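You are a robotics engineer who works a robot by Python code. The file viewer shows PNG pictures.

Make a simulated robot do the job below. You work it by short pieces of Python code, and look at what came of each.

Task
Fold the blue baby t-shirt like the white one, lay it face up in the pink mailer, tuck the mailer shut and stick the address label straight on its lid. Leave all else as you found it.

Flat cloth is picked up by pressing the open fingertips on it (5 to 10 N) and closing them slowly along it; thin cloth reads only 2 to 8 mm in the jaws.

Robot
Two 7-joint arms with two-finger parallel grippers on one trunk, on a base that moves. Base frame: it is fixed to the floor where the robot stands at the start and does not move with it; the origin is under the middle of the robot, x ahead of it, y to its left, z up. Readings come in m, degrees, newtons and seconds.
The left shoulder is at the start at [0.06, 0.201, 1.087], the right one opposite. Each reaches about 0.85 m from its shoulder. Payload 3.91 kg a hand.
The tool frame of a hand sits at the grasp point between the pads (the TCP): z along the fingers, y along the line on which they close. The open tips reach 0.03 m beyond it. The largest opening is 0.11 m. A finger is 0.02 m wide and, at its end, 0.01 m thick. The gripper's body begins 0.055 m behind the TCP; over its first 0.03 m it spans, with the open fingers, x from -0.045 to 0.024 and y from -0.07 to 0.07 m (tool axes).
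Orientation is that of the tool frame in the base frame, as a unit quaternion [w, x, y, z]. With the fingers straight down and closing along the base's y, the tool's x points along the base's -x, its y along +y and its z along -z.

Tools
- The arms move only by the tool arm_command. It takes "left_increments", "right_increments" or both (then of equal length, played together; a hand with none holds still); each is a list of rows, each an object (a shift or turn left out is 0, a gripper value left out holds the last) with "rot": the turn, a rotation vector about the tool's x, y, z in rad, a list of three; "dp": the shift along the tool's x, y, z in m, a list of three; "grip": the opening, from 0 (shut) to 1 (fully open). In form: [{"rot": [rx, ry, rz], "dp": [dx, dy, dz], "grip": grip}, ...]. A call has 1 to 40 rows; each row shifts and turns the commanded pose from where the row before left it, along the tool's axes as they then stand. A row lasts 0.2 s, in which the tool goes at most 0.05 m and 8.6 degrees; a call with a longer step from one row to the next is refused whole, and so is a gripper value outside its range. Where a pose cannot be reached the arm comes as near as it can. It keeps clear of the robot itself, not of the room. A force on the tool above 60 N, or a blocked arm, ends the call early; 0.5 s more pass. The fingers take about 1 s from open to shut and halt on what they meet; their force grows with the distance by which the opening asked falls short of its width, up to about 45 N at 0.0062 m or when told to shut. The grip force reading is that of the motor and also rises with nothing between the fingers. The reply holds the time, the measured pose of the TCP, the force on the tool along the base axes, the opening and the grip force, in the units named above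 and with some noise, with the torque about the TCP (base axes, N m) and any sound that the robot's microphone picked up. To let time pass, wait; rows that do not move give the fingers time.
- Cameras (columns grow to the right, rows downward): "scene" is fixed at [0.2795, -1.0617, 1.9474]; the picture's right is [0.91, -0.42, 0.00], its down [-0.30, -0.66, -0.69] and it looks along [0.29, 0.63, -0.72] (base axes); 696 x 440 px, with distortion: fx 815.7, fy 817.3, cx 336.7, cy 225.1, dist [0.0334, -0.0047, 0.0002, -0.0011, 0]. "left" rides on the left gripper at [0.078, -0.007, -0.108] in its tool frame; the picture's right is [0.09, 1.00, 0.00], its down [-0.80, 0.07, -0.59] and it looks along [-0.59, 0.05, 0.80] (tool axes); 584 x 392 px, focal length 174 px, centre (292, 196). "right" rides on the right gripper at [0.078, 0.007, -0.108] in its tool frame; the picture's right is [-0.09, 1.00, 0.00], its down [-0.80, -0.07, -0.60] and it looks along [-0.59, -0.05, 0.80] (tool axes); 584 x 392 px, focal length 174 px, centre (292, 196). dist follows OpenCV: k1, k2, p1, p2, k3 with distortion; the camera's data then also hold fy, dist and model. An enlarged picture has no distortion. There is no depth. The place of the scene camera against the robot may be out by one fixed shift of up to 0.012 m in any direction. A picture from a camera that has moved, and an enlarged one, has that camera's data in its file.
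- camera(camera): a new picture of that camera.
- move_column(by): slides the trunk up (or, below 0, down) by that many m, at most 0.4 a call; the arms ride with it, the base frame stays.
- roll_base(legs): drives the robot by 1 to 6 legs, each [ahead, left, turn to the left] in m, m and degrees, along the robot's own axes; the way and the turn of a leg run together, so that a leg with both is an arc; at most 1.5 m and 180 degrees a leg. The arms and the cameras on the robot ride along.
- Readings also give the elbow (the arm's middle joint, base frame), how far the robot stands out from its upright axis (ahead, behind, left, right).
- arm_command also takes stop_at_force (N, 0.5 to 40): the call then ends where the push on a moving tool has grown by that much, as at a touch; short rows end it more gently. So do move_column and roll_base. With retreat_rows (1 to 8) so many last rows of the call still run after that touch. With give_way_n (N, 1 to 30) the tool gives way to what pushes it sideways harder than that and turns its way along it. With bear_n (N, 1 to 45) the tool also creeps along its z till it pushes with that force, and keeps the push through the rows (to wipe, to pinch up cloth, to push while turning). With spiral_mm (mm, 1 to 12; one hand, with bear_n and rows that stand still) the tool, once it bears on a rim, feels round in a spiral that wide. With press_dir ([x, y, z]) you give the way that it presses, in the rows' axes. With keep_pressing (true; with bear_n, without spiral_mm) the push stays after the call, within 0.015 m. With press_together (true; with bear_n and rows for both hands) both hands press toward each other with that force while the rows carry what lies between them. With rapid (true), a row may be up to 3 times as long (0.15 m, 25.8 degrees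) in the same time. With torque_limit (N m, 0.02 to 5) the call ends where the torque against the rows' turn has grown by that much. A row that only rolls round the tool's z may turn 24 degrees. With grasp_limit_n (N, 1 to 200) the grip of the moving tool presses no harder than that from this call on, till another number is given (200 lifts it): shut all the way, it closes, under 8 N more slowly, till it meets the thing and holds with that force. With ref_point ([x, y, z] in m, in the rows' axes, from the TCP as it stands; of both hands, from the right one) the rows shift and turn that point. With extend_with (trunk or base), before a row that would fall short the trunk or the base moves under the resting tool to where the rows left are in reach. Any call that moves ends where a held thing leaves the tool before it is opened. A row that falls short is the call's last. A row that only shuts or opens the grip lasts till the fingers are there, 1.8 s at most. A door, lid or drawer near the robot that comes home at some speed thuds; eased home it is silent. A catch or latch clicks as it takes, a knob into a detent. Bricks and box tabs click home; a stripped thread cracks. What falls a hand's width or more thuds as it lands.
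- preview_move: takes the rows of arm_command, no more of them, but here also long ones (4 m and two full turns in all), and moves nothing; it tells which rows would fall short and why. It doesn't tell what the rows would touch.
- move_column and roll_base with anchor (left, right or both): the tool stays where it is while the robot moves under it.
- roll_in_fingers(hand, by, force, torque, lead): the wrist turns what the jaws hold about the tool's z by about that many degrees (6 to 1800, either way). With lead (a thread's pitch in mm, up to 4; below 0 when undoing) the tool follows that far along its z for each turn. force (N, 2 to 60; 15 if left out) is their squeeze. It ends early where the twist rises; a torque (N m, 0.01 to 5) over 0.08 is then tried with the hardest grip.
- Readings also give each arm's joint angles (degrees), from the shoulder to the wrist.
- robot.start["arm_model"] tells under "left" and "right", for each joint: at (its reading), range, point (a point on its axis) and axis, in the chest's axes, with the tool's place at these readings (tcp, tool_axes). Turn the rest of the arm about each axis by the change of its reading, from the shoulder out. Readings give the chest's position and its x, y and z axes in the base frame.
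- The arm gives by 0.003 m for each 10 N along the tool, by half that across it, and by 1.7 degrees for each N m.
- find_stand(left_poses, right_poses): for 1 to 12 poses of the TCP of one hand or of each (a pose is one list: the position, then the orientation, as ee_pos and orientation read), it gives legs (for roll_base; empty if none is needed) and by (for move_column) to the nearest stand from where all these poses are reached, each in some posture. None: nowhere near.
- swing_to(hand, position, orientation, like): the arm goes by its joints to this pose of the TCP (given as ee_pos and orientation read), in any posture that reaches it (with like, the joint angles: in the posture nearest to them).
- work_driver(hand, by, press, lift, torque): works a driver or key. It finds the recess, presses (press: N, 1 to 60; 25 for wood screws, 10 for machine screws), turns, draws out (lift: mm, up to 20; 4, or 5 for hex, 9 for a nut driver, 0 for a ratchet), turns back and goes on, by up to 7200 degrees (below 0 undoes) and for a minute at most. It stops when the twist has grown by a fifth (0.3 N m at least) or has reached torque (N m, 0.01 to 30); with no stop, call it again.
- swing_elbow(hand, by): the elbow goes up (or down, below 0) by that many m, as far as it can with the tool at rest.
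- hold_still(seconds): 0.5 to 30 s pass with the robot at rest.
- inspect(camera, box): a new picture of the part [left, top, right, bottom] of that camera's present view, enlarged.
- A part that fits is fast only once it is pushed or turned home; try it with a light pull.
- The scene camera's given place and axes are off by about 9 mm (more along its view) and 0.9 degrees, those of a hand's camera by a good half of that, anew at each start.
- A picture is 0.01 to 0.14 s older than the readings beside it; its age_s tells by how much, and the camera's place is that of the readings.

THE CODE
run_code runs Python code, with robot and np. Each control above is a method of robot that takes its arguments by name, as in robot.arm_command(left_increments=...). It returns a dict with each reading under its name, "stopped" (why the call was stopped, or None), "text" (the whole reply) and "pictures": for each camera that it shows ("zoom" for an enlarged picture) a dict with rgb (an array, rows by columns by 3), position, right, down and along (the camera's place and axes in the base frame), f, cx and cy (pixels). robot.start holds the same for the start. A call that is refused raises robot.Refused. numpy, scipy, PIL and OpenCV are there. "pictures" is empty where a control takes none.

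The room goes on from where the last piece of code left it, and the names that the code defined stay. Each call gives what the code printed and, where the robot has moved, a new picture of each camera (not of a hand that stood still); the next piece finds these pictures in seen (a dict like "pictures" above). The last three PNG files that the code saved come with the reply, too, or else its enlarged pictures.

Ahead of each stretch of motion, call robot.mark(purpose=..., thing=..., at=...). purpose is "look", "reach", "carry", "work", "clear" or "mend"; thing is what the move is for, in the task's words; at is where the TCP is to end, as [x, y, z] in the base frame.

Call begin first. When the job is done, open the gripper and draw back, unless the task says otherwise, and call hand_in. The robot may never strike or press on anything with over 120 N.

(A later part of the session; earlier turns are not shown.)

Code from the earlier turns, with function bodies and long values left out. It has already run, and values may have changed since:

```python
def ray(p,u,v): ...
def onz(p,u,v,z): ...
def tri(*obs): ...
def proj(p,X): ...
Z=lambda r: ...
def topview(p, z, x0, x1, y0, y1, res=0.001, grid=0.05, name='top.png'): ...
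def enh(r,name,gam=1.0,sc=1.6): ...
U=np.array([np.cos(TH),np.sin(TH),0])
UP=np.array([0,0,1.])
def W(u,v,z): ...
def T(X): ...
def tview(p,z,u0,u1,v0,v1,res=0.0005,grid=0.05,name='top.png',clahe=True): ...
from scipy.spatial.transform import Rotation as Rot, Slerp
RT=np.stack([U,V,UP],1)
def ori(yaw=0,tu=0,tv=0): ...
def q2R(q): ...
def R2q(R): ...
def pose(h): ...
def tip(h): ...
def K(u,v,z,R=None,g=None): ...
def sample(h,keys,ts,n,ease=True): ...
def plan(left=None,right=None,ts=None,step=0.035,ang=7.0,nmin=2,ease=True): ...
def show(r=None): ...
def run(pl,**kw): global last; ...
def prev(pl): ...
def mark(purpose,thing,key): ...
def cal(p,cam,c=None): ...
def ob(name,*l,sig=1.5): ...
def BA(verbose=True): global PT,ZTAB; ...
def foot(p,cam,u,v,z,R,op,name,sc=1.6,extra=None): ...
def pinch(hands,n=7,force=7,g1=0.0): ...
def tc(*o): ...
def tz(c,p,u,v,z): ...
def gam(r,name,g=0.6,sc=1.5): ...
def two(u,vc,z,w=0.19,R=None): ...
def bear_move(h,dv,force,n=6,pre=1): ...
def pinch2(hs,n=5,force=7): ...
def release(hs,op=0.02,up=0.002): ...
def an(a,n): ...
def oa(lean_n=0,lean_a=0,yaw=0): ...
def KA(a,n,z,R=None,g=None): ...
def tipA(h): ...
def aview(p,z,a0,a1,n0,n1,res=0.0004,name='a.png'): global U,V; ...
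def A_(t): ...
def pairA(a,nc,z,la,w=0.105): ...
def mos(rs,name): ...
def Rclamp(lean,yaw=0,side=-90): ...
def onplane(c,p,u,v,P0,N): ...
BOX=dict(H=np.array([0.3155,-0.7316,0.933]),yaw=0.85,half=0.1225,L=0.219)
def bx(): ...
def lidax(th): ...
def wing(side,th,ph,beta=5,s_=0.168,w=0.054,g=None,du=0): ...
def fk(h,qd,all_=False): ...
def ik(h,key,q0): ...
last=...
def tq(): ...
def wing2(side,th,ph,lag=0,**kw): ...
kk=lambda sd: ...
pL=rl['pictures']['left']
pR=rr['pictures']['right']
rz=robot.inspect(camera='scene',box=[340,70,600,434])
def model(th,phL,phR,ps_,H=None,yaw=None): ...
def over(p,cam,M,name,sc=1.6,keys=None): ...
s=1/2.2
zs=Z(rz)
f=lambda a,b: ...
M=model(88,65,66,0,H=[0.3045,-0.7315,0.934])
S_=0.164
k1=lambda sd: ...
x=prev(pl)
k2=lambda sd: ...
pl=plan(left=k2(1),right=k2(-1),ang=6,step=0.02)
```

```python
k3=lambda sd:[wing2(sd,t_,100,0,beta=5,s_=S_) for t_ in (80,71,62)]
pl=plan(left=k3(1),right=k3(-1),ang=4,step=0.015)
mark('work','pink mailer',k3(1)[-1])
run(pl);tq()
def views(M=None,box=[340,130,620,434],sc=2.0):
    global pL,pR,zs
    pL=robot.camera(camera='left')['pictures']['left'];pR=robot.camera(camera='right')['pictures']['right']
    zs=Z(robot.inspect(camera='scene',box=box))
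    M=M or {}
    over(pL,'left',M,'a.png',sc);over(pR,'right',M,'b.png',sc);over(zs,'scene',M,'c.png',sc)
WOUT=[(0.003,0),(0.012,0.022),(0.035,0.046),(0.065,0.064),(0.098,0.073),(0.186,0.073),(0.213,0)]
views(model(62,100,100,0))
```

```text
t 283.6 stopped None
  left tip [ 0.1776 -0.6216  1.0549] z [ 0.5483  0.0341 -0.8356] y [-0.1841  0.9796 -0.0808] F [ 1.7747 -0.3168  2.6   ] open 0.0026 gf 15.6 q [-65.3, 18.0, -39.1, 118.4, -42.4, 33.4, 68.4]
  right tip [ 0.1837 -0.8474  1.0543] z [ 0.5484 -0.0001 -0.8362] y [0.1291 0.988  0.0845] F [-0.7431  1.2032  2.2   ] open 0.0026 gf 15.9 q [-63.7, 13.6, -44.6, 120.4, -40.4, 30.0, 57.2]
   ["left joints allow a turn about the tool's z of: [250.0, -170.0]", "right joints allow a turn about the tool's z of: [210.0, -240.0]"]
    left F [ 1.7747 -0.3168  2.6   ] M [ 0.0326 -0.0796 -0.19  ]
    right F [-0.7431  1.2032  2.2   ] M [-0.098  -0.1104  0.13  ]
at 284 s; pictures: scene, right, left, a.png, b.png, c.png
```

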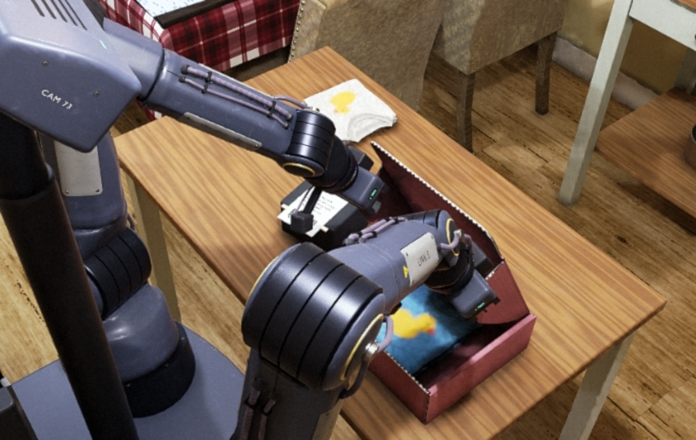

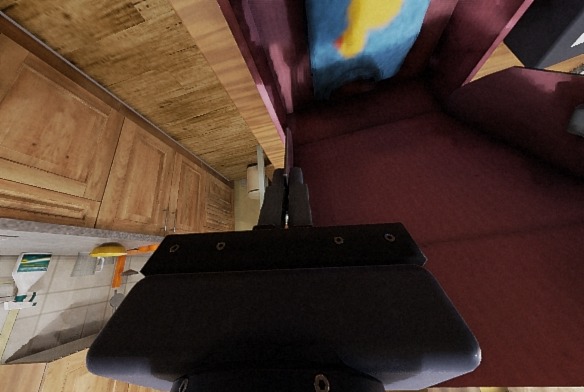

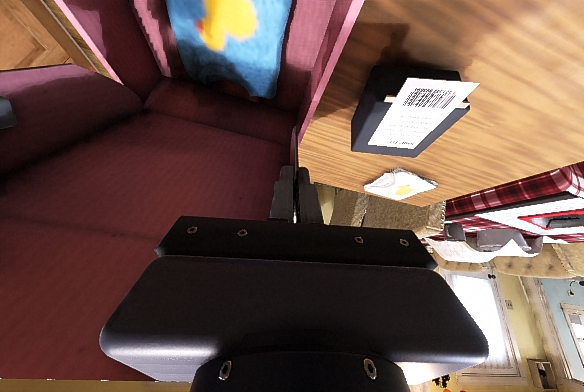

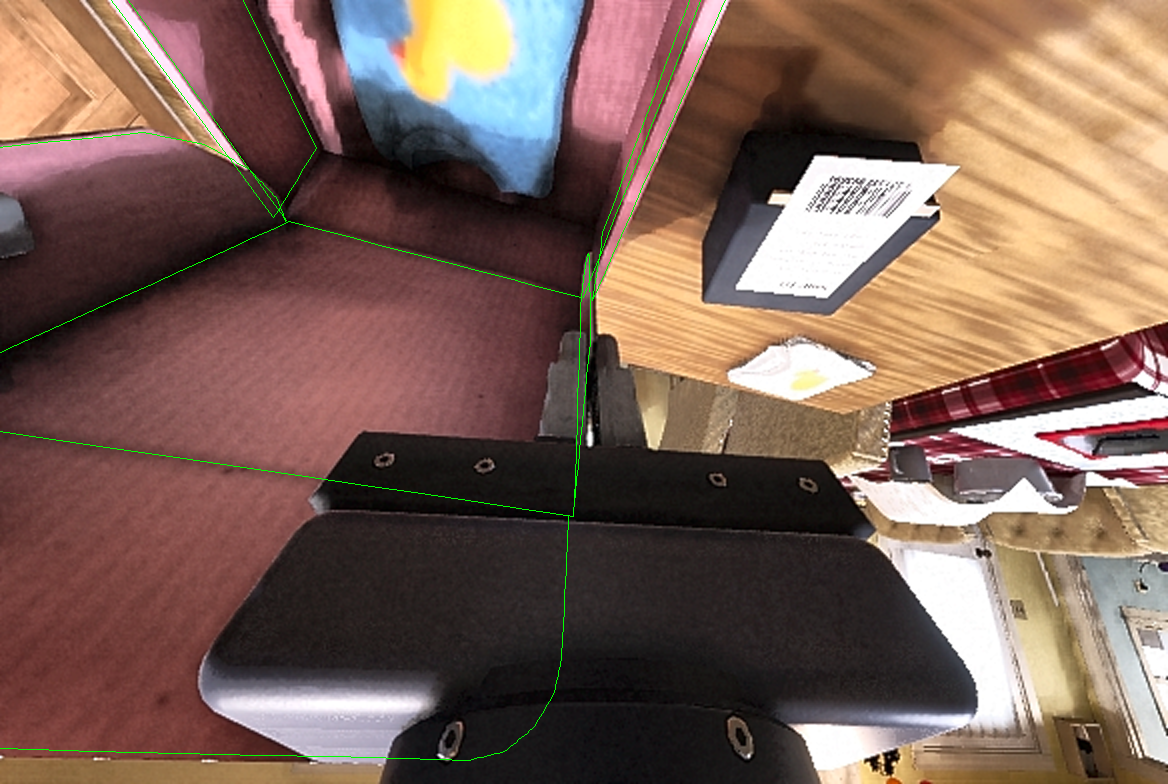

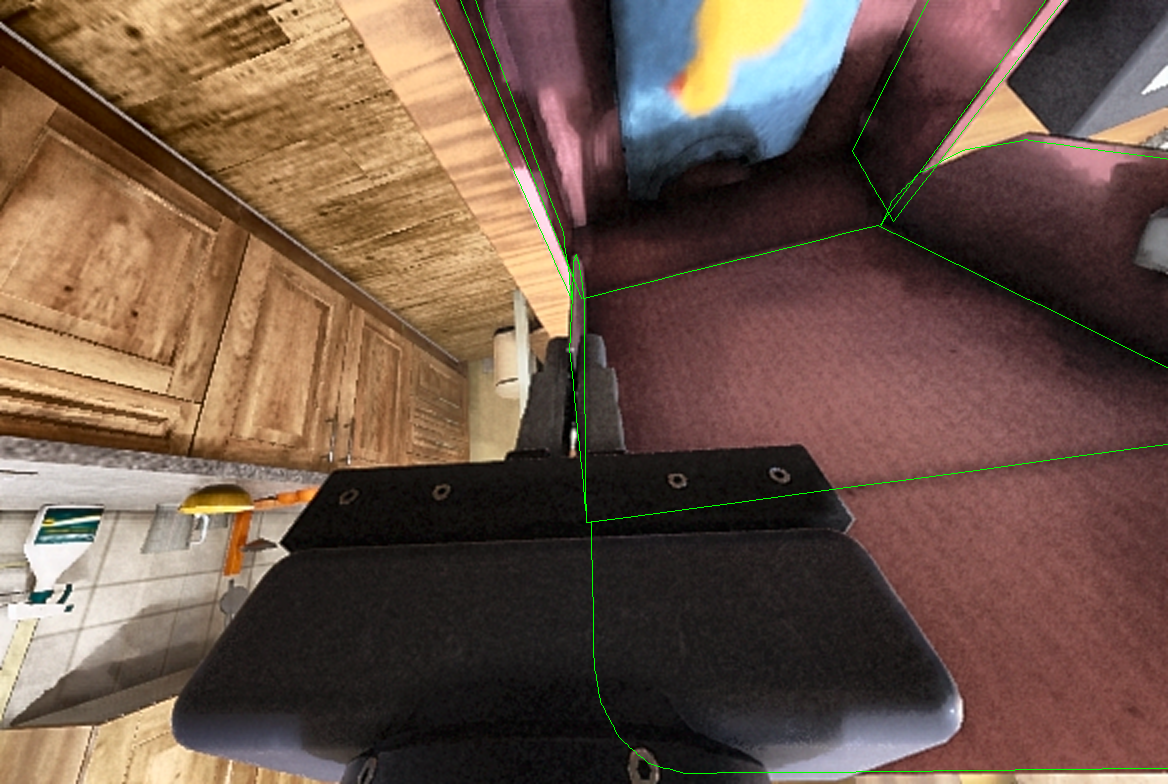

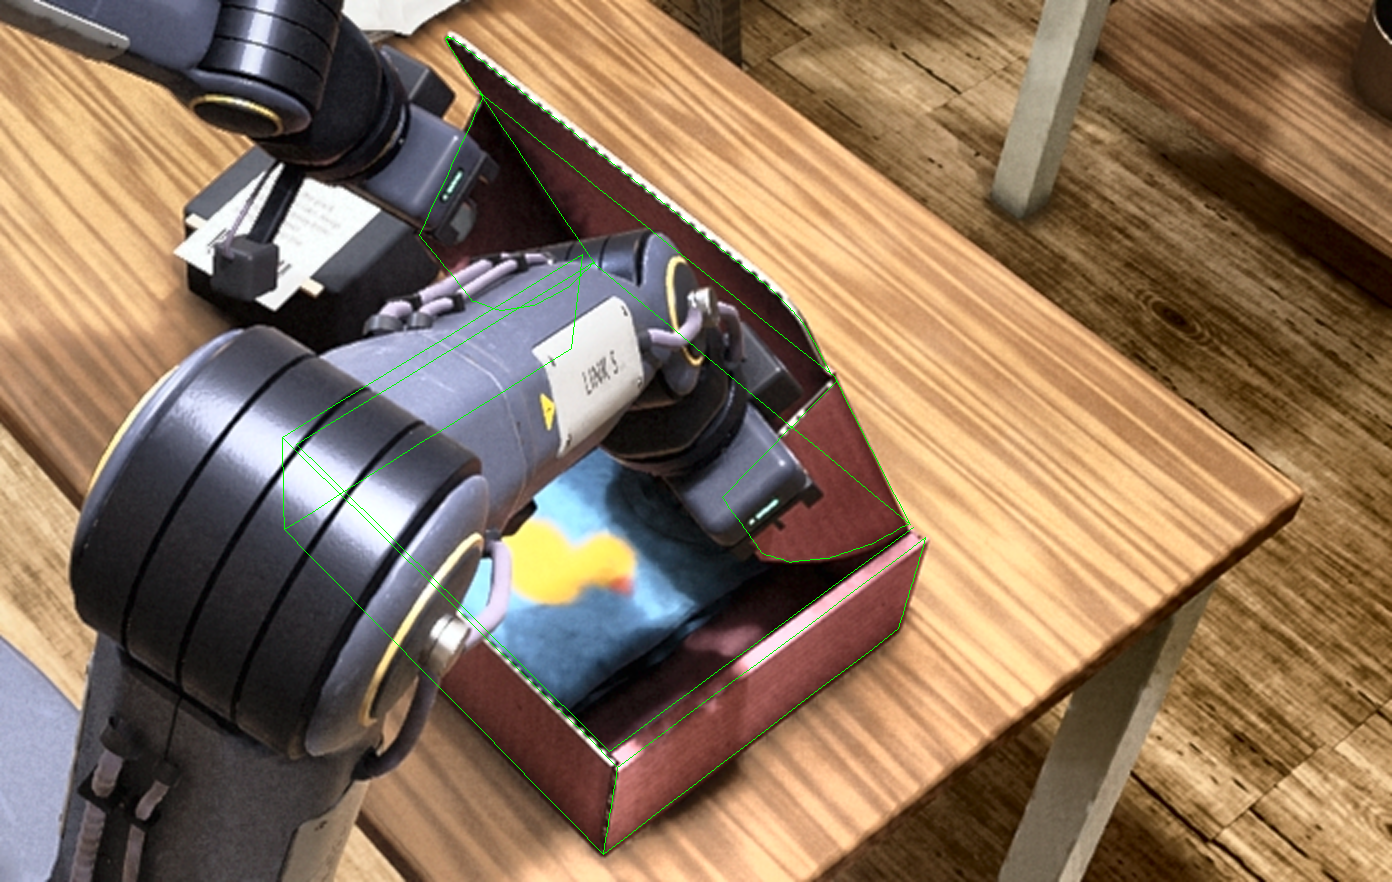

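```python
show();print(BOX)
k4=lambda sd:[wing2(sd,t_,100,0,beta=5,s_=S_) for t_ in (54,46,38,30)]
pl=plan(left=k4(1),right=k4(-1),ang=4,step=0.015)
x=prev(pl)
for sd in (1,-1):
    p,R,_=k4(sd)[-1];print('tip',T(p),'wrist',T(p-0.235*R[:,2]),'cam',T(p-0.138*R[:,2]+0.078*R[:,0]))
print(last['text'])
```

```text
t 283.6 stopped None
  left tip [ 0.1776 -0.6216  1.0549] z [ 0.5483  0.0341 -0.8356] y [-0.1841  0.9796 -0.0808] F [ 1.7747 -0.3168  2.6   ] open 0.0026 gf 15.6 q [-65.3, 18.0, -39.1, 118.4, -42.4, 33.4, 68.4]
  right tip [ 0.1837 -0.8474  1.0543] z [ 0.5484 -0.0001 -0.8362] y [0.1291 0.988  0.0845] F [-0.7431  1.2032  2.2   ] open 0.0026 gf 15.9 q [-63.7, 13.6, -44.6, 120.4, -40.4, 30.0, 57.2]
   ["left joints allow a turn about the tool's z of: [250.0, -170.0]", "right joints allow a turn about the tool's z of: [210.0, -240.0]"]
{'H': array([ 0.3045, -0.7315,  0.934 ]), 'yaw': 1.6, 'half': 0.1225, 'L': 0.219, 'D': 0.224}
11 rows: every row is in reach
tip [ 0.1328 -0.6231  0.9699] wrist [-0.0799 -0.6326  1.0695] cam [-0.0241 -0.6431  0.9588]
tip [ 0.1391 -0.8493  0.9699] wrist [-0.0737 -0.8517  1.0695] cam [-0.0186 -0.8381  0.9588]
time: 283.6
left_ee_pos: [0.6811, -0.2838, 1.08]
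left_orientation: [0.286, -0.21, 0.935, 0.021]
left_wrist_force: [1.8, 0.1, 2.6]
left_torque: [0.05, -0.07, -0.19]
left_opening: 0.0026
left_grip_force: 15.6
left_joint angles: [-65.3, 18.0, -39.1, 118.4, -42.4, 33.4, 68.4]
left_elbow: [0.323, -0.237, 1.422]
right_ee_pos: [0.7387, -0.5012, 1.0794]
right_orientation: [0.281, -0.037, 0.958, 0.055]
right_wrist_force: [-1.0, 1.0, 2.2]
right_torque: [-0.07, -0.13, 0.13]
right_opening: 0.0026
right_grip_force: 15.9
right_joint angles: [-63.7, 13.6, -44.6, 120.4, -40.4, 30.0, 57.2]
right_elbow: [0.427, -0.695, 1.421]
left joints allow a turn about the tool's z of: [250.0, -170.0]
right joints allow a turn about the tool's z of: [210.0, -240.0]
trunk travel left (down, up): [-0.531, 0.059]
robot x, y, heading: [0.2778, -0.4779, 13.8]
stands out: [0.47, 0.29, 0.29, 0.31]
chest position: [0.2765, -0.4772, 1.0875]
chest axes: [[0.9713, 0.2379, -0.0009], [-0.2379, 0.9713, 0.0001], [0.0009, 0.0001, 1.0]]
at 284 s; pictures: scene
```

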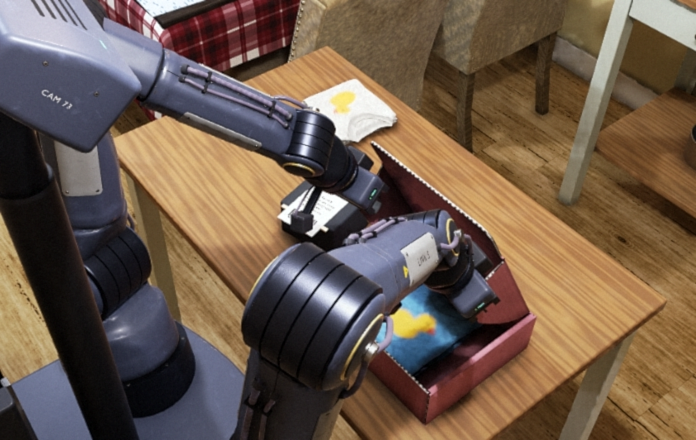

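```python
assert abs(tip('left')[2]-1.055)<0.003
k4=lambda sd:[wing2(sd,t_,100,0,beta=5,s_=S_) for t_ in (54,46,38,30)]
pl=plan(left=k4(1),right=k4(-1),ang=4,step=0.015)
mark('work','pink mailer',k4(1)[-1])
run(pl);tq()
views(model(30,100,100,0),sc=1.6)
```

```text
t 286.7 stopped None
  left tip [ 0.1318 -0.6238  0.9699] z [ 0.9019  0.0363 -0.4304] y [-0.1129  0.9816 -0.1537] F [2.6648 2.1445 2.5   ] open 0.0026 gf 15.9 q [-31.3, 42.1, 6.4, 147.9, -134.0, 76.8, 172.3]
  right tip [ 0.1381 -0.8494  0.969 ] z [ 0.9021  0.012  -0.4314] y [0.0567 0.9876 0.1461] F [-0.3327 -0.5379 -0.5   ] open 0.0026 gf 15.6 q [-20.9, 37.3, 0.6, 152.5, -151.3, 74.7, 172.1]
   ["left joints allow a turn about the tool's z of: [290.0, -40.0]", "right joints allow a turn about the tool's z of: [70.0, -360.0]"]
    left F [2.6648 2.1445 2.5   ] M [-0.0249  0.2422 -0.15  ]
    right F [-0.3327 -0.5379 -0.5   ] M [-0.0097  0.0023  0.07  ]
at 287 s; pictures: scene, right, left, a.png, b.png, c.png
```

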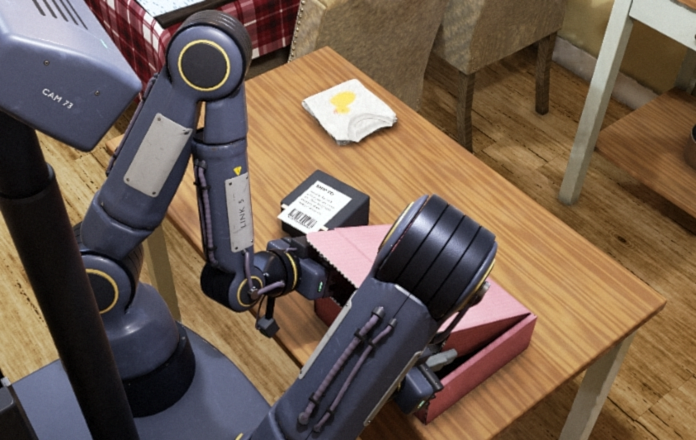

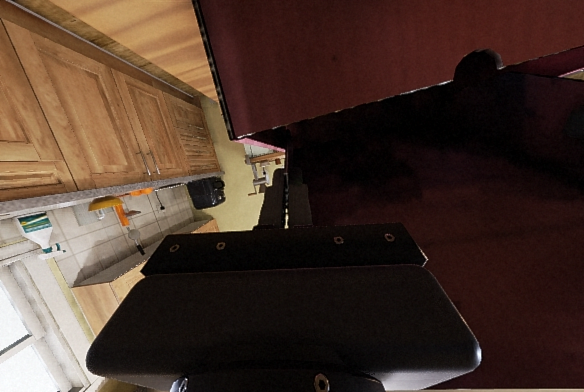

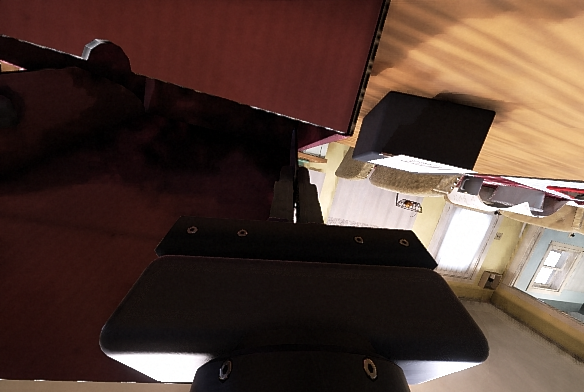

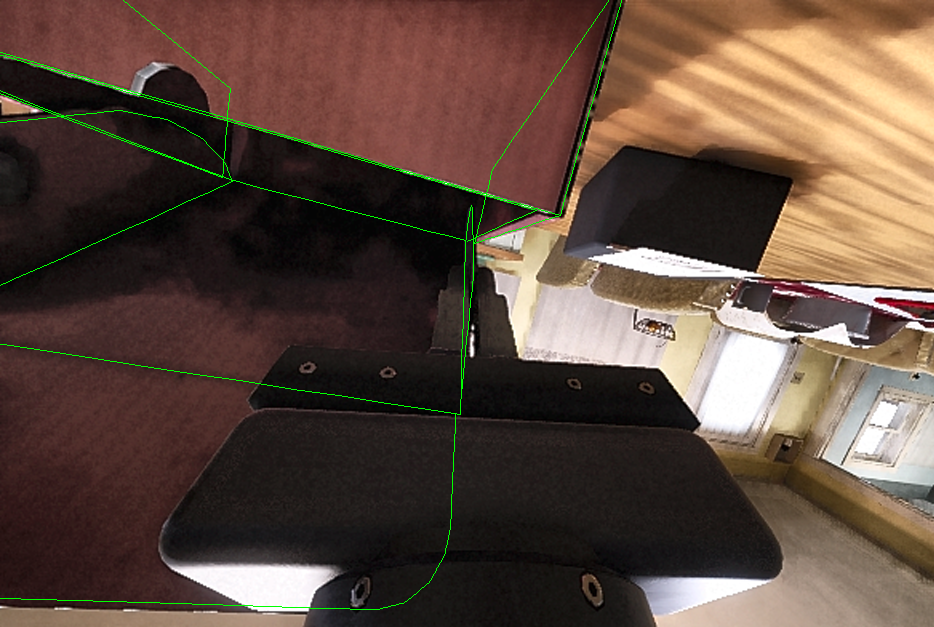

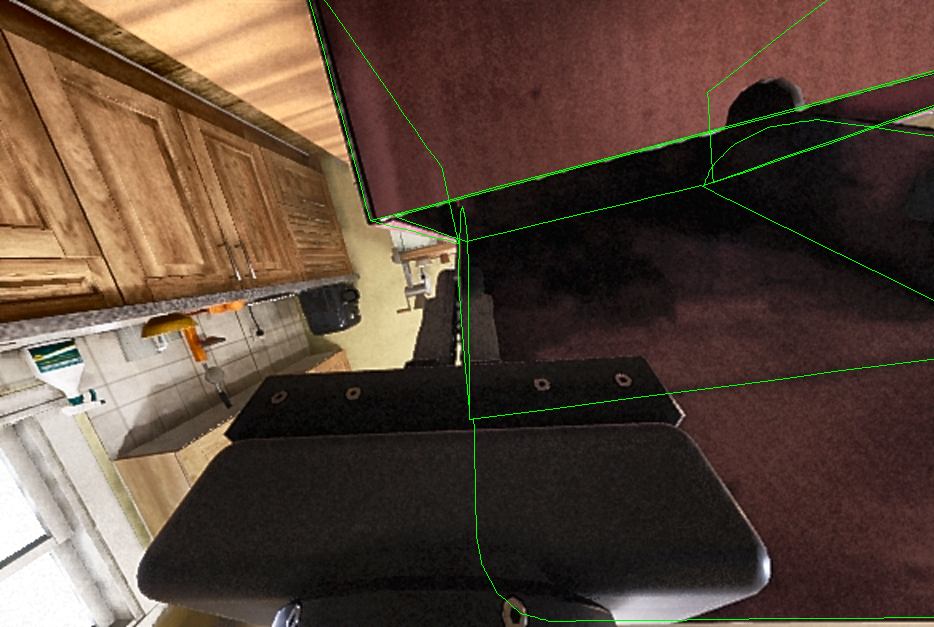

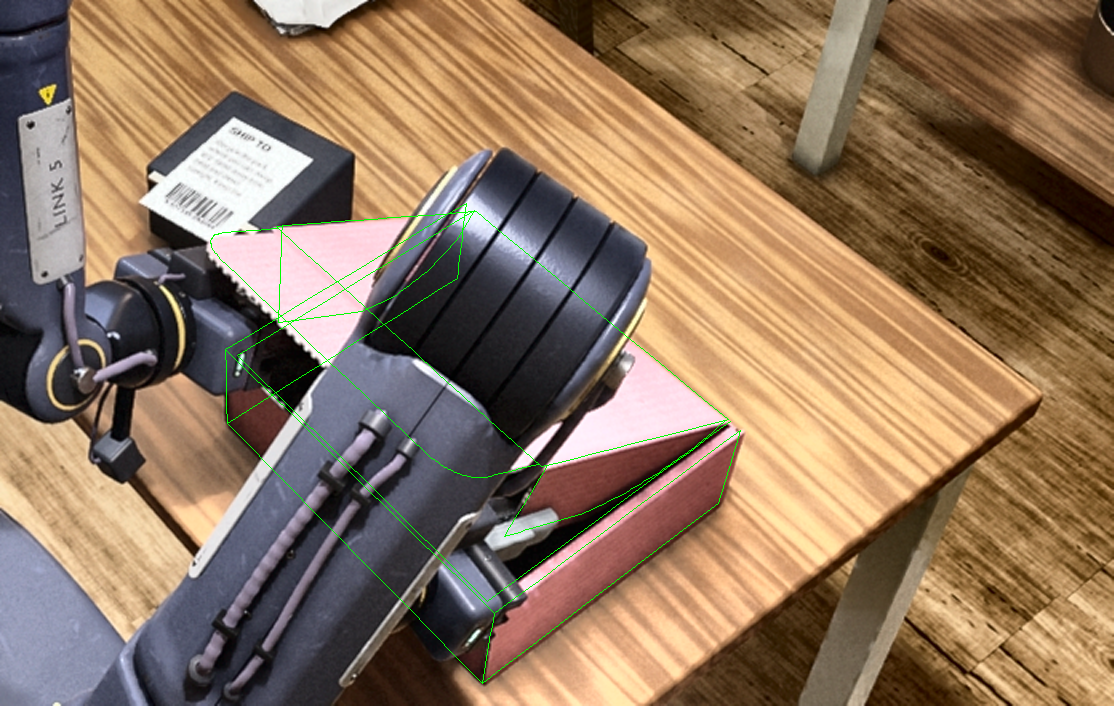

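```python
def flapax(th,ps_):
    es,en,bv=lidax(th);a=np.radians(ps_)
    return BOX['H']+es*BOX['L'],np.cos(a)*es+np.sin(a)*en,-np.sin(a)*es+np.cos(a)*en,bv   # crease centre, along flap, inner normal
def side(th,ps_,case=1,r=0.045,ins=0.018,g=None,lag=0,off=0):
    C,ef,nf,bv=flapax(th,ps_);P=C+ef*r+bv*(-0.12+ins)+nf*off
    nf=flapax(th,ps_+lag)[2]
    y=nf if case==1 else -nf;z=bv;x=np.cross(y,z)
    return K(*P,RT@np.stack([x,y,z],1),g)
def notch(th,ps_,case=1,r=0.05,a=0.05,ins=0.05,gap=0.0):
    C,ef,nf,bv=flapax(th,ps_);es,en,_=lidax(th)
    P1=C+ef*r-nf*(0.0015+gap);P2=C-es*a-en*(0.0015+gap)
    d=P2-P1;g=np.linalg.norm(d);y=d/g;z=bv;xo=np.cross(y,z)
    P=(P1+P2)/2+xo*0.01+bv*(-0.12+ins)
    if case==2:y=-y
    return K(*P,RT@np.stack([np.cross(y,z),y,z],1),min(g/0.11,1))
import copy
def with_base(back,right,fn):
    global last
    keep=last;l=dict(last);C=np.array(last['chest axes']);l['chest position']=(np.array(last['chest position'])-back*C[0]-right*C[1]).tolist();last=l
    try: return fn()
    finally: last=keep
def chain(h,keys,q0,n=6):
    p,R=fk(h,q0);p=p+0.03*R[:,2];q=np.array(q0,float);out=[]
    for k in keys:
        dR=Rot.from_matrix(R.T@k[1]).as_rotvec()
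        for t in np.linspace(0,1,n+1)[1:]:
            q,e=ik(h,(p+(k[0]-p)*t,R@Rot.from_rotvec(dR*t).as_matrix(),None),q)
        p,R=k[0],k[1];out.append((q.round(0),round(e,1),T(fk(h,q,True)[2][3]).round(2)))
    return out
qR=last['right_joint angles'];qL=last['left_joint angles']
def cur(h):
    p,R=pose(h);return (p+0.03*R[:,2],R,None)
for back,rt in ((0.10,0.15),(0.10,0.0)):
    print('stand',back,rt)
    def f():
        for case in (1,2):
            print(' case',case)
            mid=K(0.02,-0.95,1.02,side(30,0,1)[1] if False else Rot.from_rotvec(UP*np.radians(60)).as_matrix()@cur('right')[1])
            for o in chain('right',[mid,side(30,0,case),side(30,45,case),side(30,92,case),notch(30,45,case),notch(22,105,case),notch(13,105,case)],qR): print('   ',*o)
        print(' left')
        for o in chain('left',[cur('left'),K(0.03,-0.58,1.0,cur('left')[1]),K(0.15,-0.55,1.1,ori(0,40)),K(0.32,-0.7,1.02,ori(0,5)),K(0.318,-0.78,0.905,ori(0,5))],qL): print('   ',*o)
    with_base(back,rt,f)
```

```text
stand 0.1 0.15
 case 1
    [  75.   41.   77.  136. -164.   -8.   97.] 0.0 [-0.26 -1.36  1.26]
    [  47.   70.   67.  104. -164.  -39.   14.] 0.0 [-0.1  -1.32  1.12]
    [  47.   73.   64.  104. -164.  -39.  -36.] 0.0 [-0.09 -1.32  1.1 ]
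    [  45.   76.   60.   98. -164.  -42.  -86.] 0.0 [-0.08 -1.31  1.09]
    [  39.   75.   63.   95. -164.  -39. -101.] 0.0 [-0.06 -1.29  1.1 ]
    [  39.   79.   59.   92. -164.  -41. -145.] 0.0 [-0.05 -1.28  1.08]
    [  40.   82.   56.   92. -164.  -41. -158.] 0.0 [-0.06 -1.28  1.06]
 case 2
    [  75.   41.   77.  136. -164.   -8.   97.] 0.0 [-0.26 -1.36  1.26]
    [  37.   56.   49.  104. -135.  -48.  172.] 0.0 [-0.09 -1.29  1.21]
    [  43.   66.   56.  104. -150.  -42.  132.] 0.0 [-0.09 -1.31  1.14]
    [  45.   76.   60.   98. -164.  -42.   94.] 0.0 [-0.08 -1.31  1.09]
    [  39.   75.   63.   95. -164.  -39.   79.] 0.0 [-0.06 -1.29  1.1 ]
    [  39.   79.   59.   92. -164.  -41.   35.] 0.0 [-0.05 -1.28  1.08]
    [  40.   82.   56.   92. -164.  -41.   22.] 0.0 [-0.06 -1.28  1.06]
 left
    [  53.   42.   52.  137. -164.   57.  130.] 0.0 [-0.18 -0.41  1.26]
    [  97.   42.   86.  152. -161.   48.  115.] 1.6 [-0.35 -0.37  1.25]
    [ 119.  -26.   92.  107. -136.  -32.  127.] 0.0 [-0.25 -0.68  1.42]
    [ 129.  -75.   90.   72. -121.  -64.  157.] 95.1 [-0.11 -0.87  1.26]
    [ 129.  -84.   99.   71. -117.  -57.  163.] 82.7 [-0.1  -0.9   1.21]
stand 0.1 0.0
 case 1
    [ 100.   37.   78.  121. -164.  -42.   84.] 0.0 [-0.35 -1.2   1.27]
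    [  63.   62.   67.   97. -164.  -63.   13.] 0.0 [-0.18 -1.22  1.15]
    [  63.   64.   62.   97. -164.  -63.  -37.] 0.0 [-0.17 -1.22  1.13]
    [  59.   67.   58.   91. -164.  -65.  -86.] 0.0 [-0.15 -1.21  1.12]
    [  54.   67.   62.   90. -164.  -61. -102.] 0.0 [-0.13 -1.2   1.13]
    [  53.   71.   56.   88. -164.  -62. -145.] 0.0 [-0.12 -1.19  1.11]
    [  53.   73.   53.   88. -164.  -62. -158.] 0.0 [-0.12 -1.19  1.09]
 case 2
    [ 100.   37.   78.  121. -164.  -42.   84.] 0.0 [-0.35 -1.2   1.27]
    [  47.   45.   36.   97. -137.  -75.  172.] 0.0 [-0.15 -1.16  1.25]
    [  53.   53.   45.   97. -147.  -69.  129.] 0.0 [-0.15 -1.19  1.2 ]
    [  56.   64.   53.   91. -159.  -66.   90.] 0.0 [-0.15 -1.21  1.14]
    [  53.   66.   60.   90. -162.  -62.   77.] 0.0 [-0.13 -1.2   1.13]
    [  53.   71.   56.   88. -164.  -62.   35.] 0.0 [-0.12 -1.19  1.11]
    [  53.   73.   53.   88. -164.  -62.   22.] 0.0 [-0.12 -1.19  1.09]
 left
    [ -23.   42.    1.  132. -143.   62.  163.] 0.0 [-0.11 -0.51  1.36]
    [ -32.   28.   -4.  152. -140.   65.  169.] 2.4 [-0.19 -0.49  1.4 ]
    [-20.  12.  -3. 110. -52.  33.  48.] 0.0 [-0.26 -0.42  1.41]
    [-21.  81.   7.   2. -28.  96.  17.] 12.0 [-0.01 -0.61  1.18]
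    [-24.  93.   2.   2. -22.  85.  23.] 16.3 [-0.01 -0.65  1.12]
at 287 s; pictures: none, as the robot has not moved
```

```python
p,R,_=cur('right')
mark('clear','pink mailer',(p-0.08*U,R,None))
last=robot.arm_command(right_increments=[{'grip':0.33}])
last=robot.roll_base(legs=[[-0.08,0,0]],anchor='left');show();tq()
views(model(30,100,89,0),sc=1.6)
```

```text
t 289.8 stopped None
  left tip [ 0.1314 -0.6235  0.9696] z [ 0.8999  0.0395 -0.4342] y [-0.1154  0.982  -0.1497] F [2.0862 1.8702 1.7   ] open 0.0026 gf 15.4 q [-23.5, 40.8, 2.5, 135.3, -141.8, 64.5, 163.7]
  right tip [ 0.058  -0.8505  0.9696] z [ 0.9018  0.0115 -0.4319] y [0.0592 0.9869 0.1498] F [ 0.2637  0.2459 -0.4   ] open 0.0367 gf 0.0 q [-20.8, 37.0, 0.6, 152.4, -151.3, 74.4, 172.1]
    left F [2.0862 1.8702 1.7   ] M [-0.0232  0.2932 -0.19  ]
    right F [ 0.2637  0.2459 -0.4   ] M [-0.0092 -0.0389  0.    ]
at 290 s; pictures: scene, right, a.png, b.png, c.png
```

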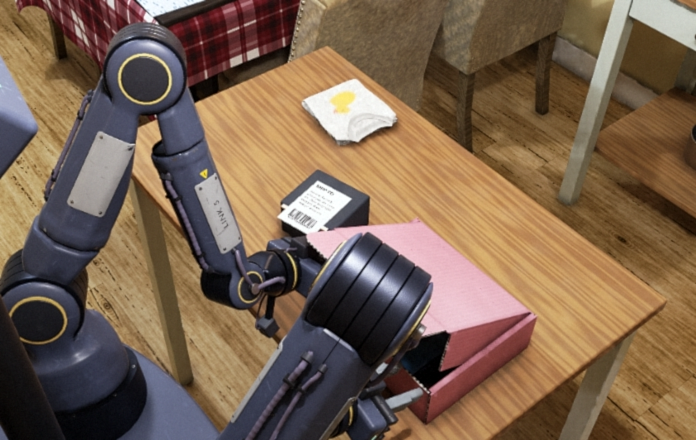

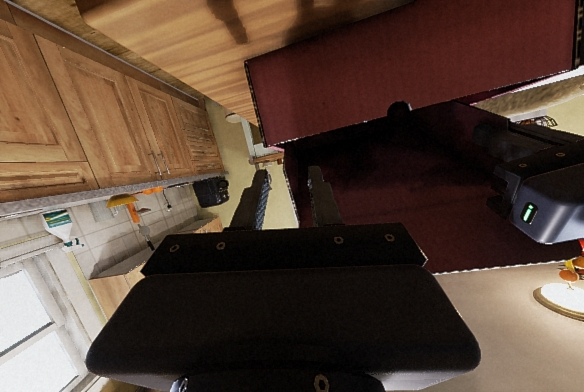

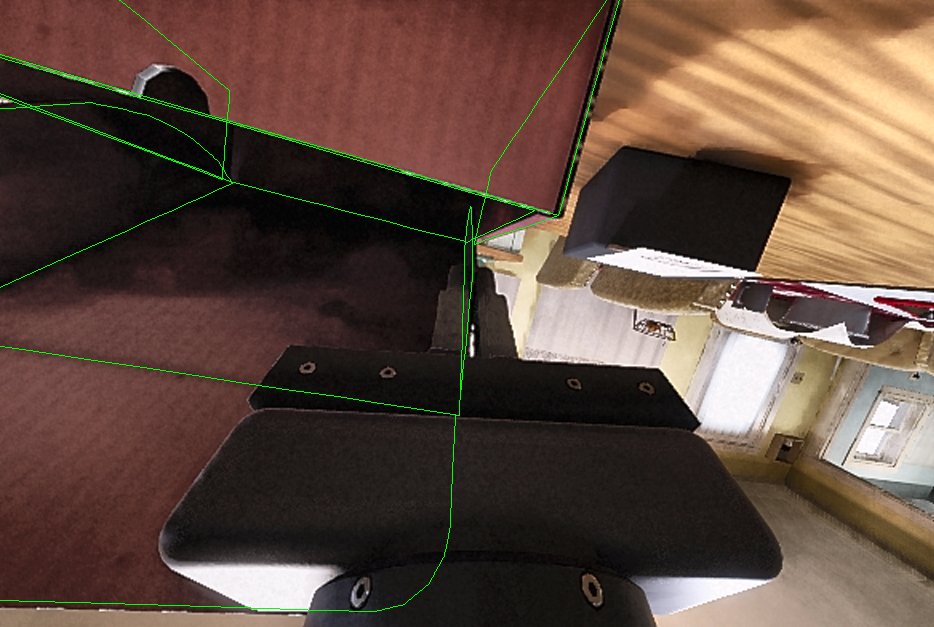

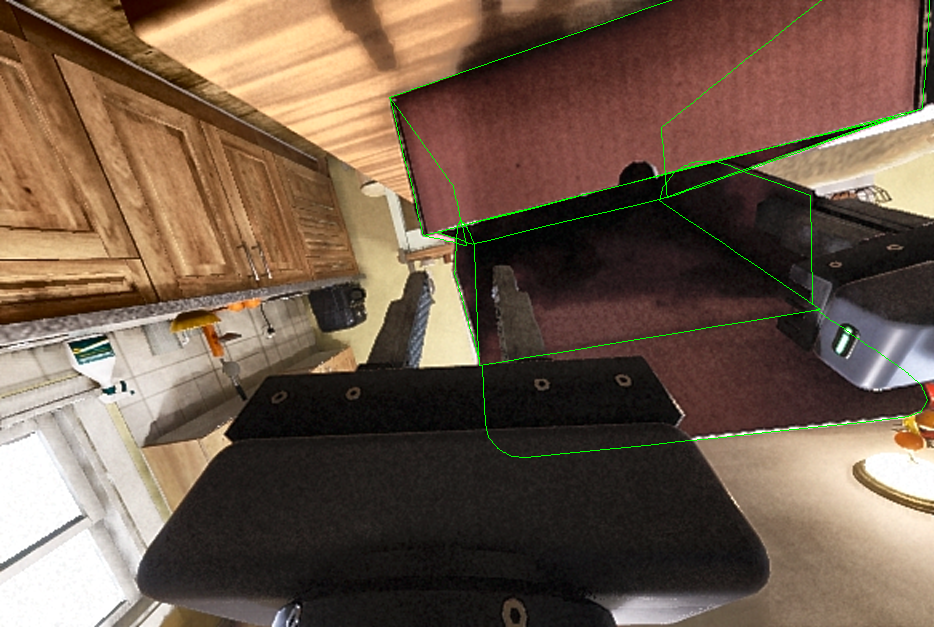

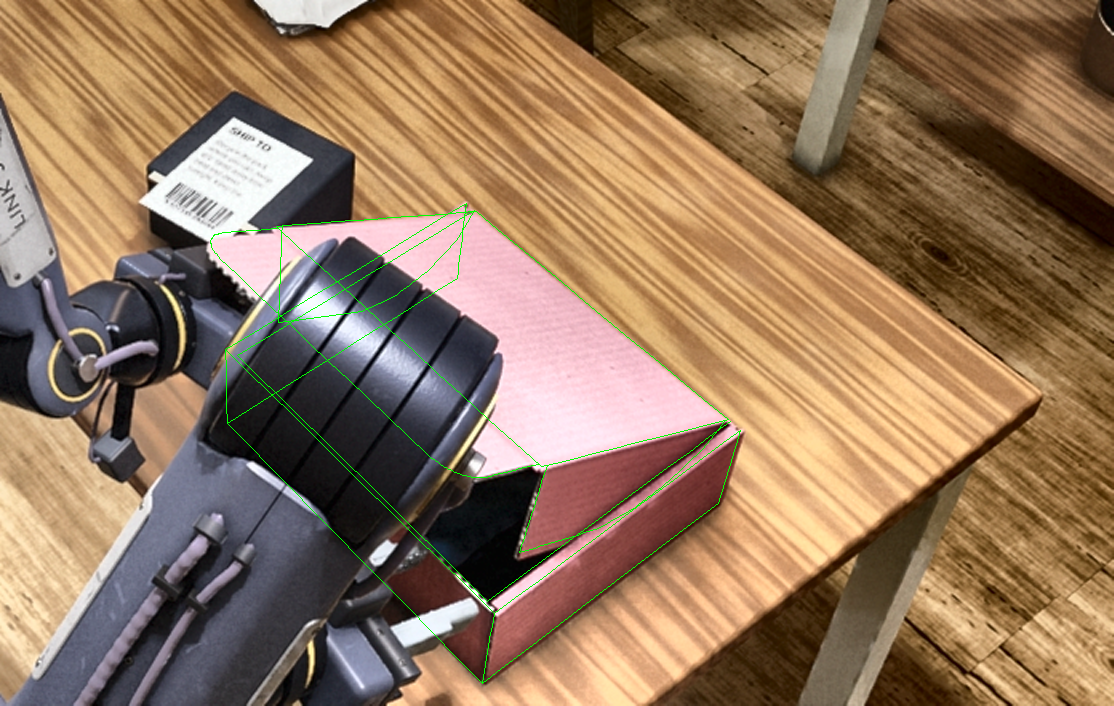

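```python
def slerp(Ra,Rb,t): return Ra@Rot.from_rotvec(Rot.from_matrix(Ra.T@Rb).as_rotvec()*t).as_matrix()
R0=cur('right')[1]
for case in (1,2):
    kp=side(30,0,case,ins=-0.03,g=0.36)
    ks=[K(0.066,-0.905,0.995,slerp(R0,kp[1],0.4)),kp,side(30,0,case,ins=0.016,g=0.3)]
    ks2=ks+[side(30,45,case),side(30,92,case),notch(30,45,case),notch(22,105,case),notch(13,105,case)]
    pl=plan(right=ks2,ang=20,step=0.05);print('case',case);prev(pl)
    for o in chain('right',ks2,last['right_joint angles']): print('   ',*o)
```

```text
case 1
20 rows: right hand would fall short: row 1, 2, 3, 4, 5, 6, 7, 8, 9, 10, 11, 12, 13, 14, 15, 16, 17, 18, 19, 20 (row 1: joint 4, 7 at its end (1 is at the shoulder); short by 0.016 m and 8.0 degrees; another posture of the arm reaches the last pose; with extend_with the robot looks for a place from which the rows are in reach)
    [ 104.   91.   78.  141. -150.    9.   22.] 0.0 [-0.37 -1.23  0.97]
    [  69.   60.   67.   96. -164.  -71.   12.] 0.0 [-0.19 -1.23  1.15]
    [  66.   61.   67.  101. -163.  -63.   12.] 0.0 [-0.17 -1.23  1.15]
    [  66.   63.   63.  101. -164.  -62.  -38.] 0.0 [-0.17 -1.23  1.14]
    [  61.   66.   58.   95. -164.  -64.  -87.] 0.0 [-0.15 -1.22  1.12]
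    [  57.   66.   62.   95. -164.  -59. -102.] 0.0 [-0.13 -1.21  1.13]
    [  56.   70.   57.   93. -164.  -60. -146.] 0.0 [-0.12 -1.2   1.11]
    [  56.   72.   53.   92. -164.  -60. -159.] 0.0 [-0.11 -1.2   1.1 ]
case 2
20 rows: every row is in reach
    [  86.   26.   75.  132. -164.  -12.  155.] 0.0 [-0.28 -1.16  1.32]
    [  53.   43.   36.   96. -140.  -82.  172.] 0.0 [-0.16 -1.18  1.26]
    [  50.   44.   37.  101. -138.  -74.  170.] 0.0 [-0.14 -1.17  1.26]
    [  56.   52.   46.  101. -147.  -68.  128.] 0.0 [-0.15 -1.2   1.21]
    [  59.   64.   54.   95. -159.  -65.   89.] 0.0 [-0.14 -1.21  1.14]
    [  56.   65.   61.   95. -162.  -60.   76.] 0.0 [-0.12 -1.21  1.13]
    [  56.   70.   57.   93. -164.  -60.   34.] 0.0 [-0.12 -1.2   1.11]
    [  56.   72.   53.   92. -164.  -60.   21.] 0.0 [-0.11 -1.2   1.1 ]
at 290 s; pictures: scene
```

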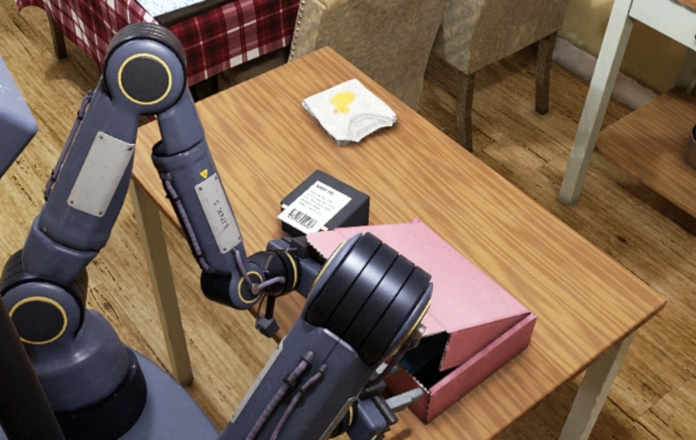

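```python
kp=side(30,0,2,ins=-0.03,g=0.33)
ks=[K(0.066,-0.905,0.995,slerp(R0,kp[1],0.4)),kp,side(30,0,2,ins=0.016,g=0.25)]
pl=plan(right=ks,ang=8.3,step=0.03)
x=prev(pl)
if 'every row' in x['text']:
    mark('reach','pink mailer',ks[-1]);run(pl);tq()
    views(model(30,100,89,0),sc=1.6)
```

```text
21 rows: every row is in reach
t 295.9 stopped None
  left tip [ 0.1314 -0.6242  0.9695] z [ 0.8996  0.04   -0.4349] y [-0.1145  0.9825 -0.1467] F [2.5091 1.051  1.9   ] open 0.0026 gf 15.7 q [-23.7, 40.8, 2.5, 135.5, -141.6, 64.7, 163.6]
  right tip [ 0.0791 -0.8412  1.0653] z [-0.0293  0.9996  0.0002] y [0.5036 0.0146 0.8638] F [-0.4406  0.3097 -0.3   ] open 0.0267 gf 0.0 q [40.7, 39.8, 24.8, 101.6, -130.7, -79.3, 164.9]
   ["right joints allow a turn about the tool's z of: [10.0, -360.0]"]
    left F [2.5091 1.051  1.9   ] M [ 0.0255  0.2817 -0.21  ]
    right F [-0.4406  0.3097 -0.3   ] M [ 0.0269 -0.0166  0.02  ]
at 296 s; pictures: scene, right, a.png, b.png, c.png
```

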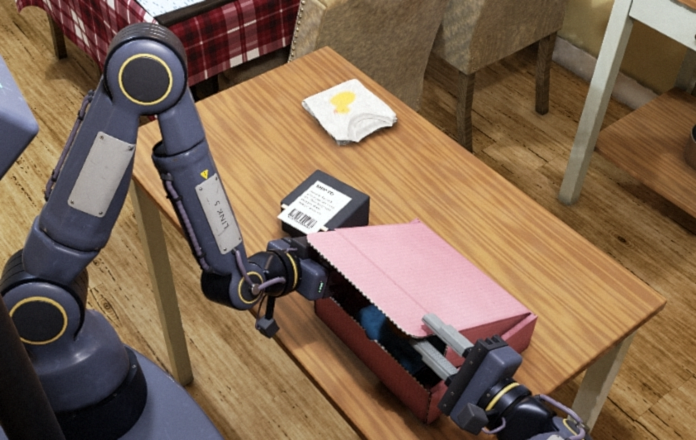

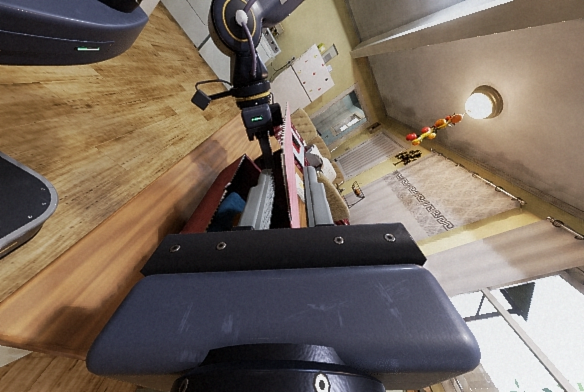

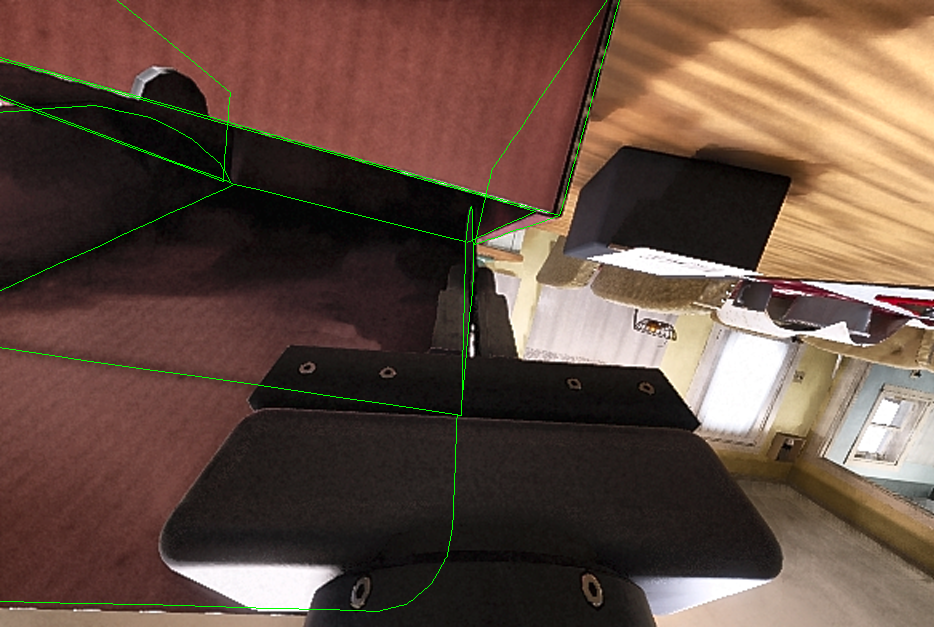

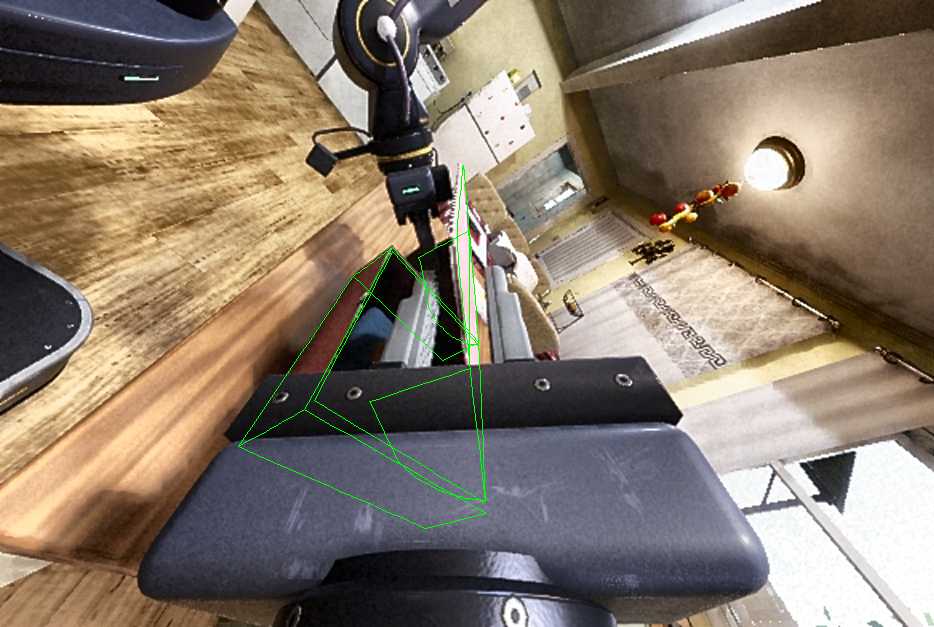

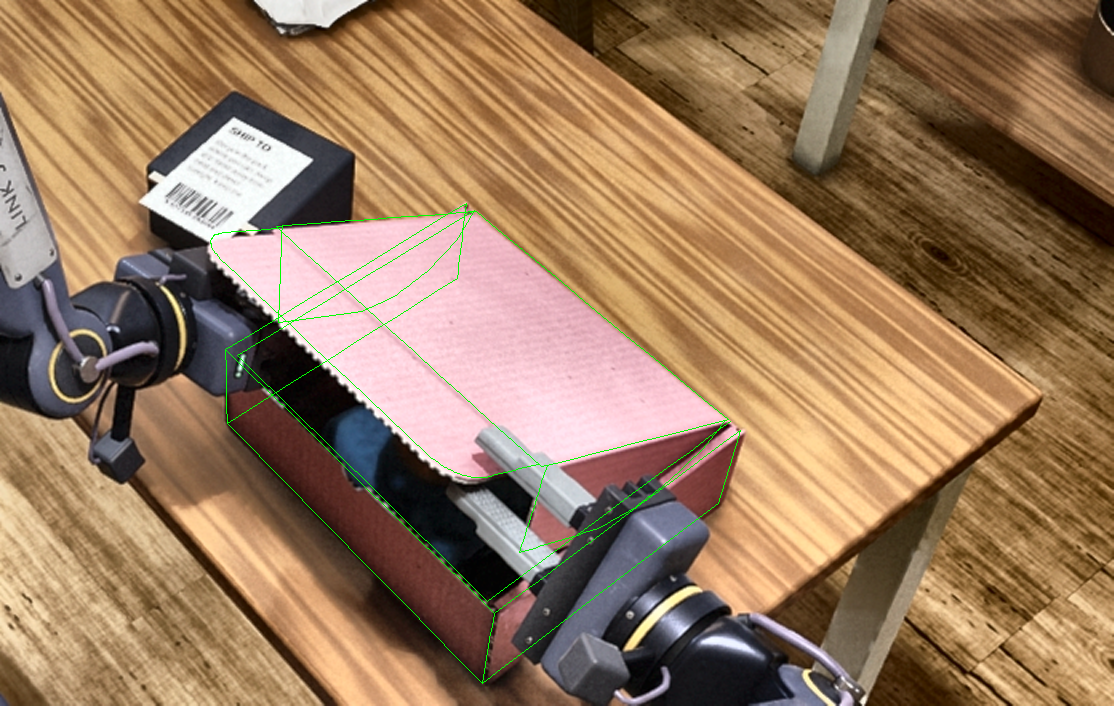

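```python
RL=cur('left')[1];t0=tip('left')
Rb=ori(1.6,12)
ksA=[K(0.088,-0.617,0.974,RL),K(0.09,-0.535,0.99,slerp(RL,ori(0,60),0.8)),K(0.18,-0.535,1.05,ori(0,42)),K(0.30,-0.66,1.02,ori(1,18),0.9),K(0.33,-0.775,0.965,Rb,0.9),K(0.3215,-0.775,0.920,Rb,0.9)]
pl=plan(left=ksA,ang=8,step=0.035)
pl['left_increments']=[{'grip':0.33}]+pl['left_increments']
x=prev(pl)
for o in chain('left',ksA,last['left_joint angles']): print('   ',*o)
```

```text
29 rows: every row is in reach
    [ -26.   39.    4.  143. -139.   70.  167.] 0.0 [-0.11 -0.51  1.37]
    [ -13.   22.   -5.  147. -160.   52.  157.] 0.0 [-0.18 -0.43  1.39]
    [-18.  16.  -7. 115. -68.  22.  62.] 0.0 [-0.21 -0.43  1.4 ]
    [-15.  53.  10.  59. -37.  63.  33.] 0.0 [-0.04 -0.51  1.3 ]
    [-25.  82.  11.  16. -35.  82.  30.] 0.0 [ 0.01 -0.63  1.18]
    [-23.  80.  11.  28. -35.  73.  34.] 0.0 [ 0.01 -0.61  1.19]
at 296 s; pictures: scene
```

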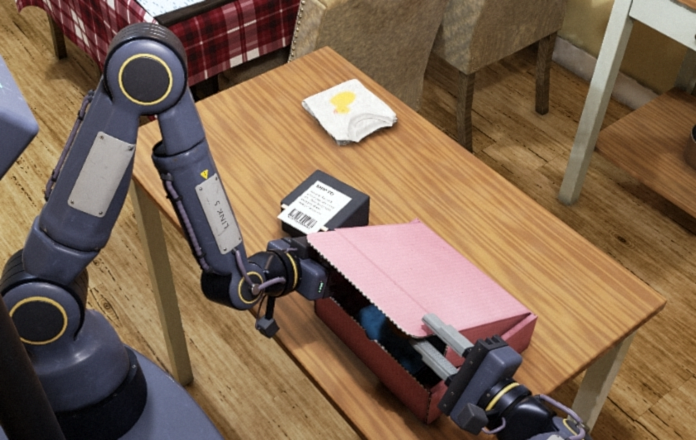

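```python
mark('clear','pink mailer',ksA[1])
last=robot.arm_command(left_increments=[{'grip':0.33}])
ksA=[K(0.088,-0.617,0.974,RL),K(0.09,-0.528,0.99,slerp(RL,ori(0,60),0.8)),K(0.18,-0.528,1.05,ori(0,42)),K(0.30,-0.66,1.015,ori(1,18),0.9),K(0.331,-0.775,0.955,Rb,0.9)]
pl=plan(left=ksA,ang=8,step=0.035)
mark('reach','pink mailer',ksA[-1])
run(pl);tq()
views(model(30,89,89,0),sc=1.6)
```

```text
t 303.7 stopped None
  left tip [ 0.331  -0.775   0.9569] z [ 0.2119  0.0005 -0.9773] y [-0.0294  0.9995 -0.0059] F [0.9909 0.2795 0.    ] open 0.0988 gf 0.1 q [-24.0, 80.2, 12.0, 19.8, -35.7, 79.3, 31.5]
  right tip [ 0.0793 -0.8415  1.0658] z [-0.0291  0.9996  0.0016] y [0.5038 0.0133 0.8637] F [-0.1026  0.4353  0.2   ] open 0.0267 gf 0.4 q [40.7, 39.5, 24.9, 101.7, -130.6, -79.3, 165.0]
   ["left joints allow a turn about the tool's z of: [200.0, -140.0]"]
    left F [0.9909 0.2795 0.    ] M [-0.0405  0.1329 -0.01  ]
    right F [-0.1026  0.4353  0.2   ] M [ 0.0097 -0.0023  0.05  ]
at 304 s; pictures: scene, left, a.png, b.png, c.png
```

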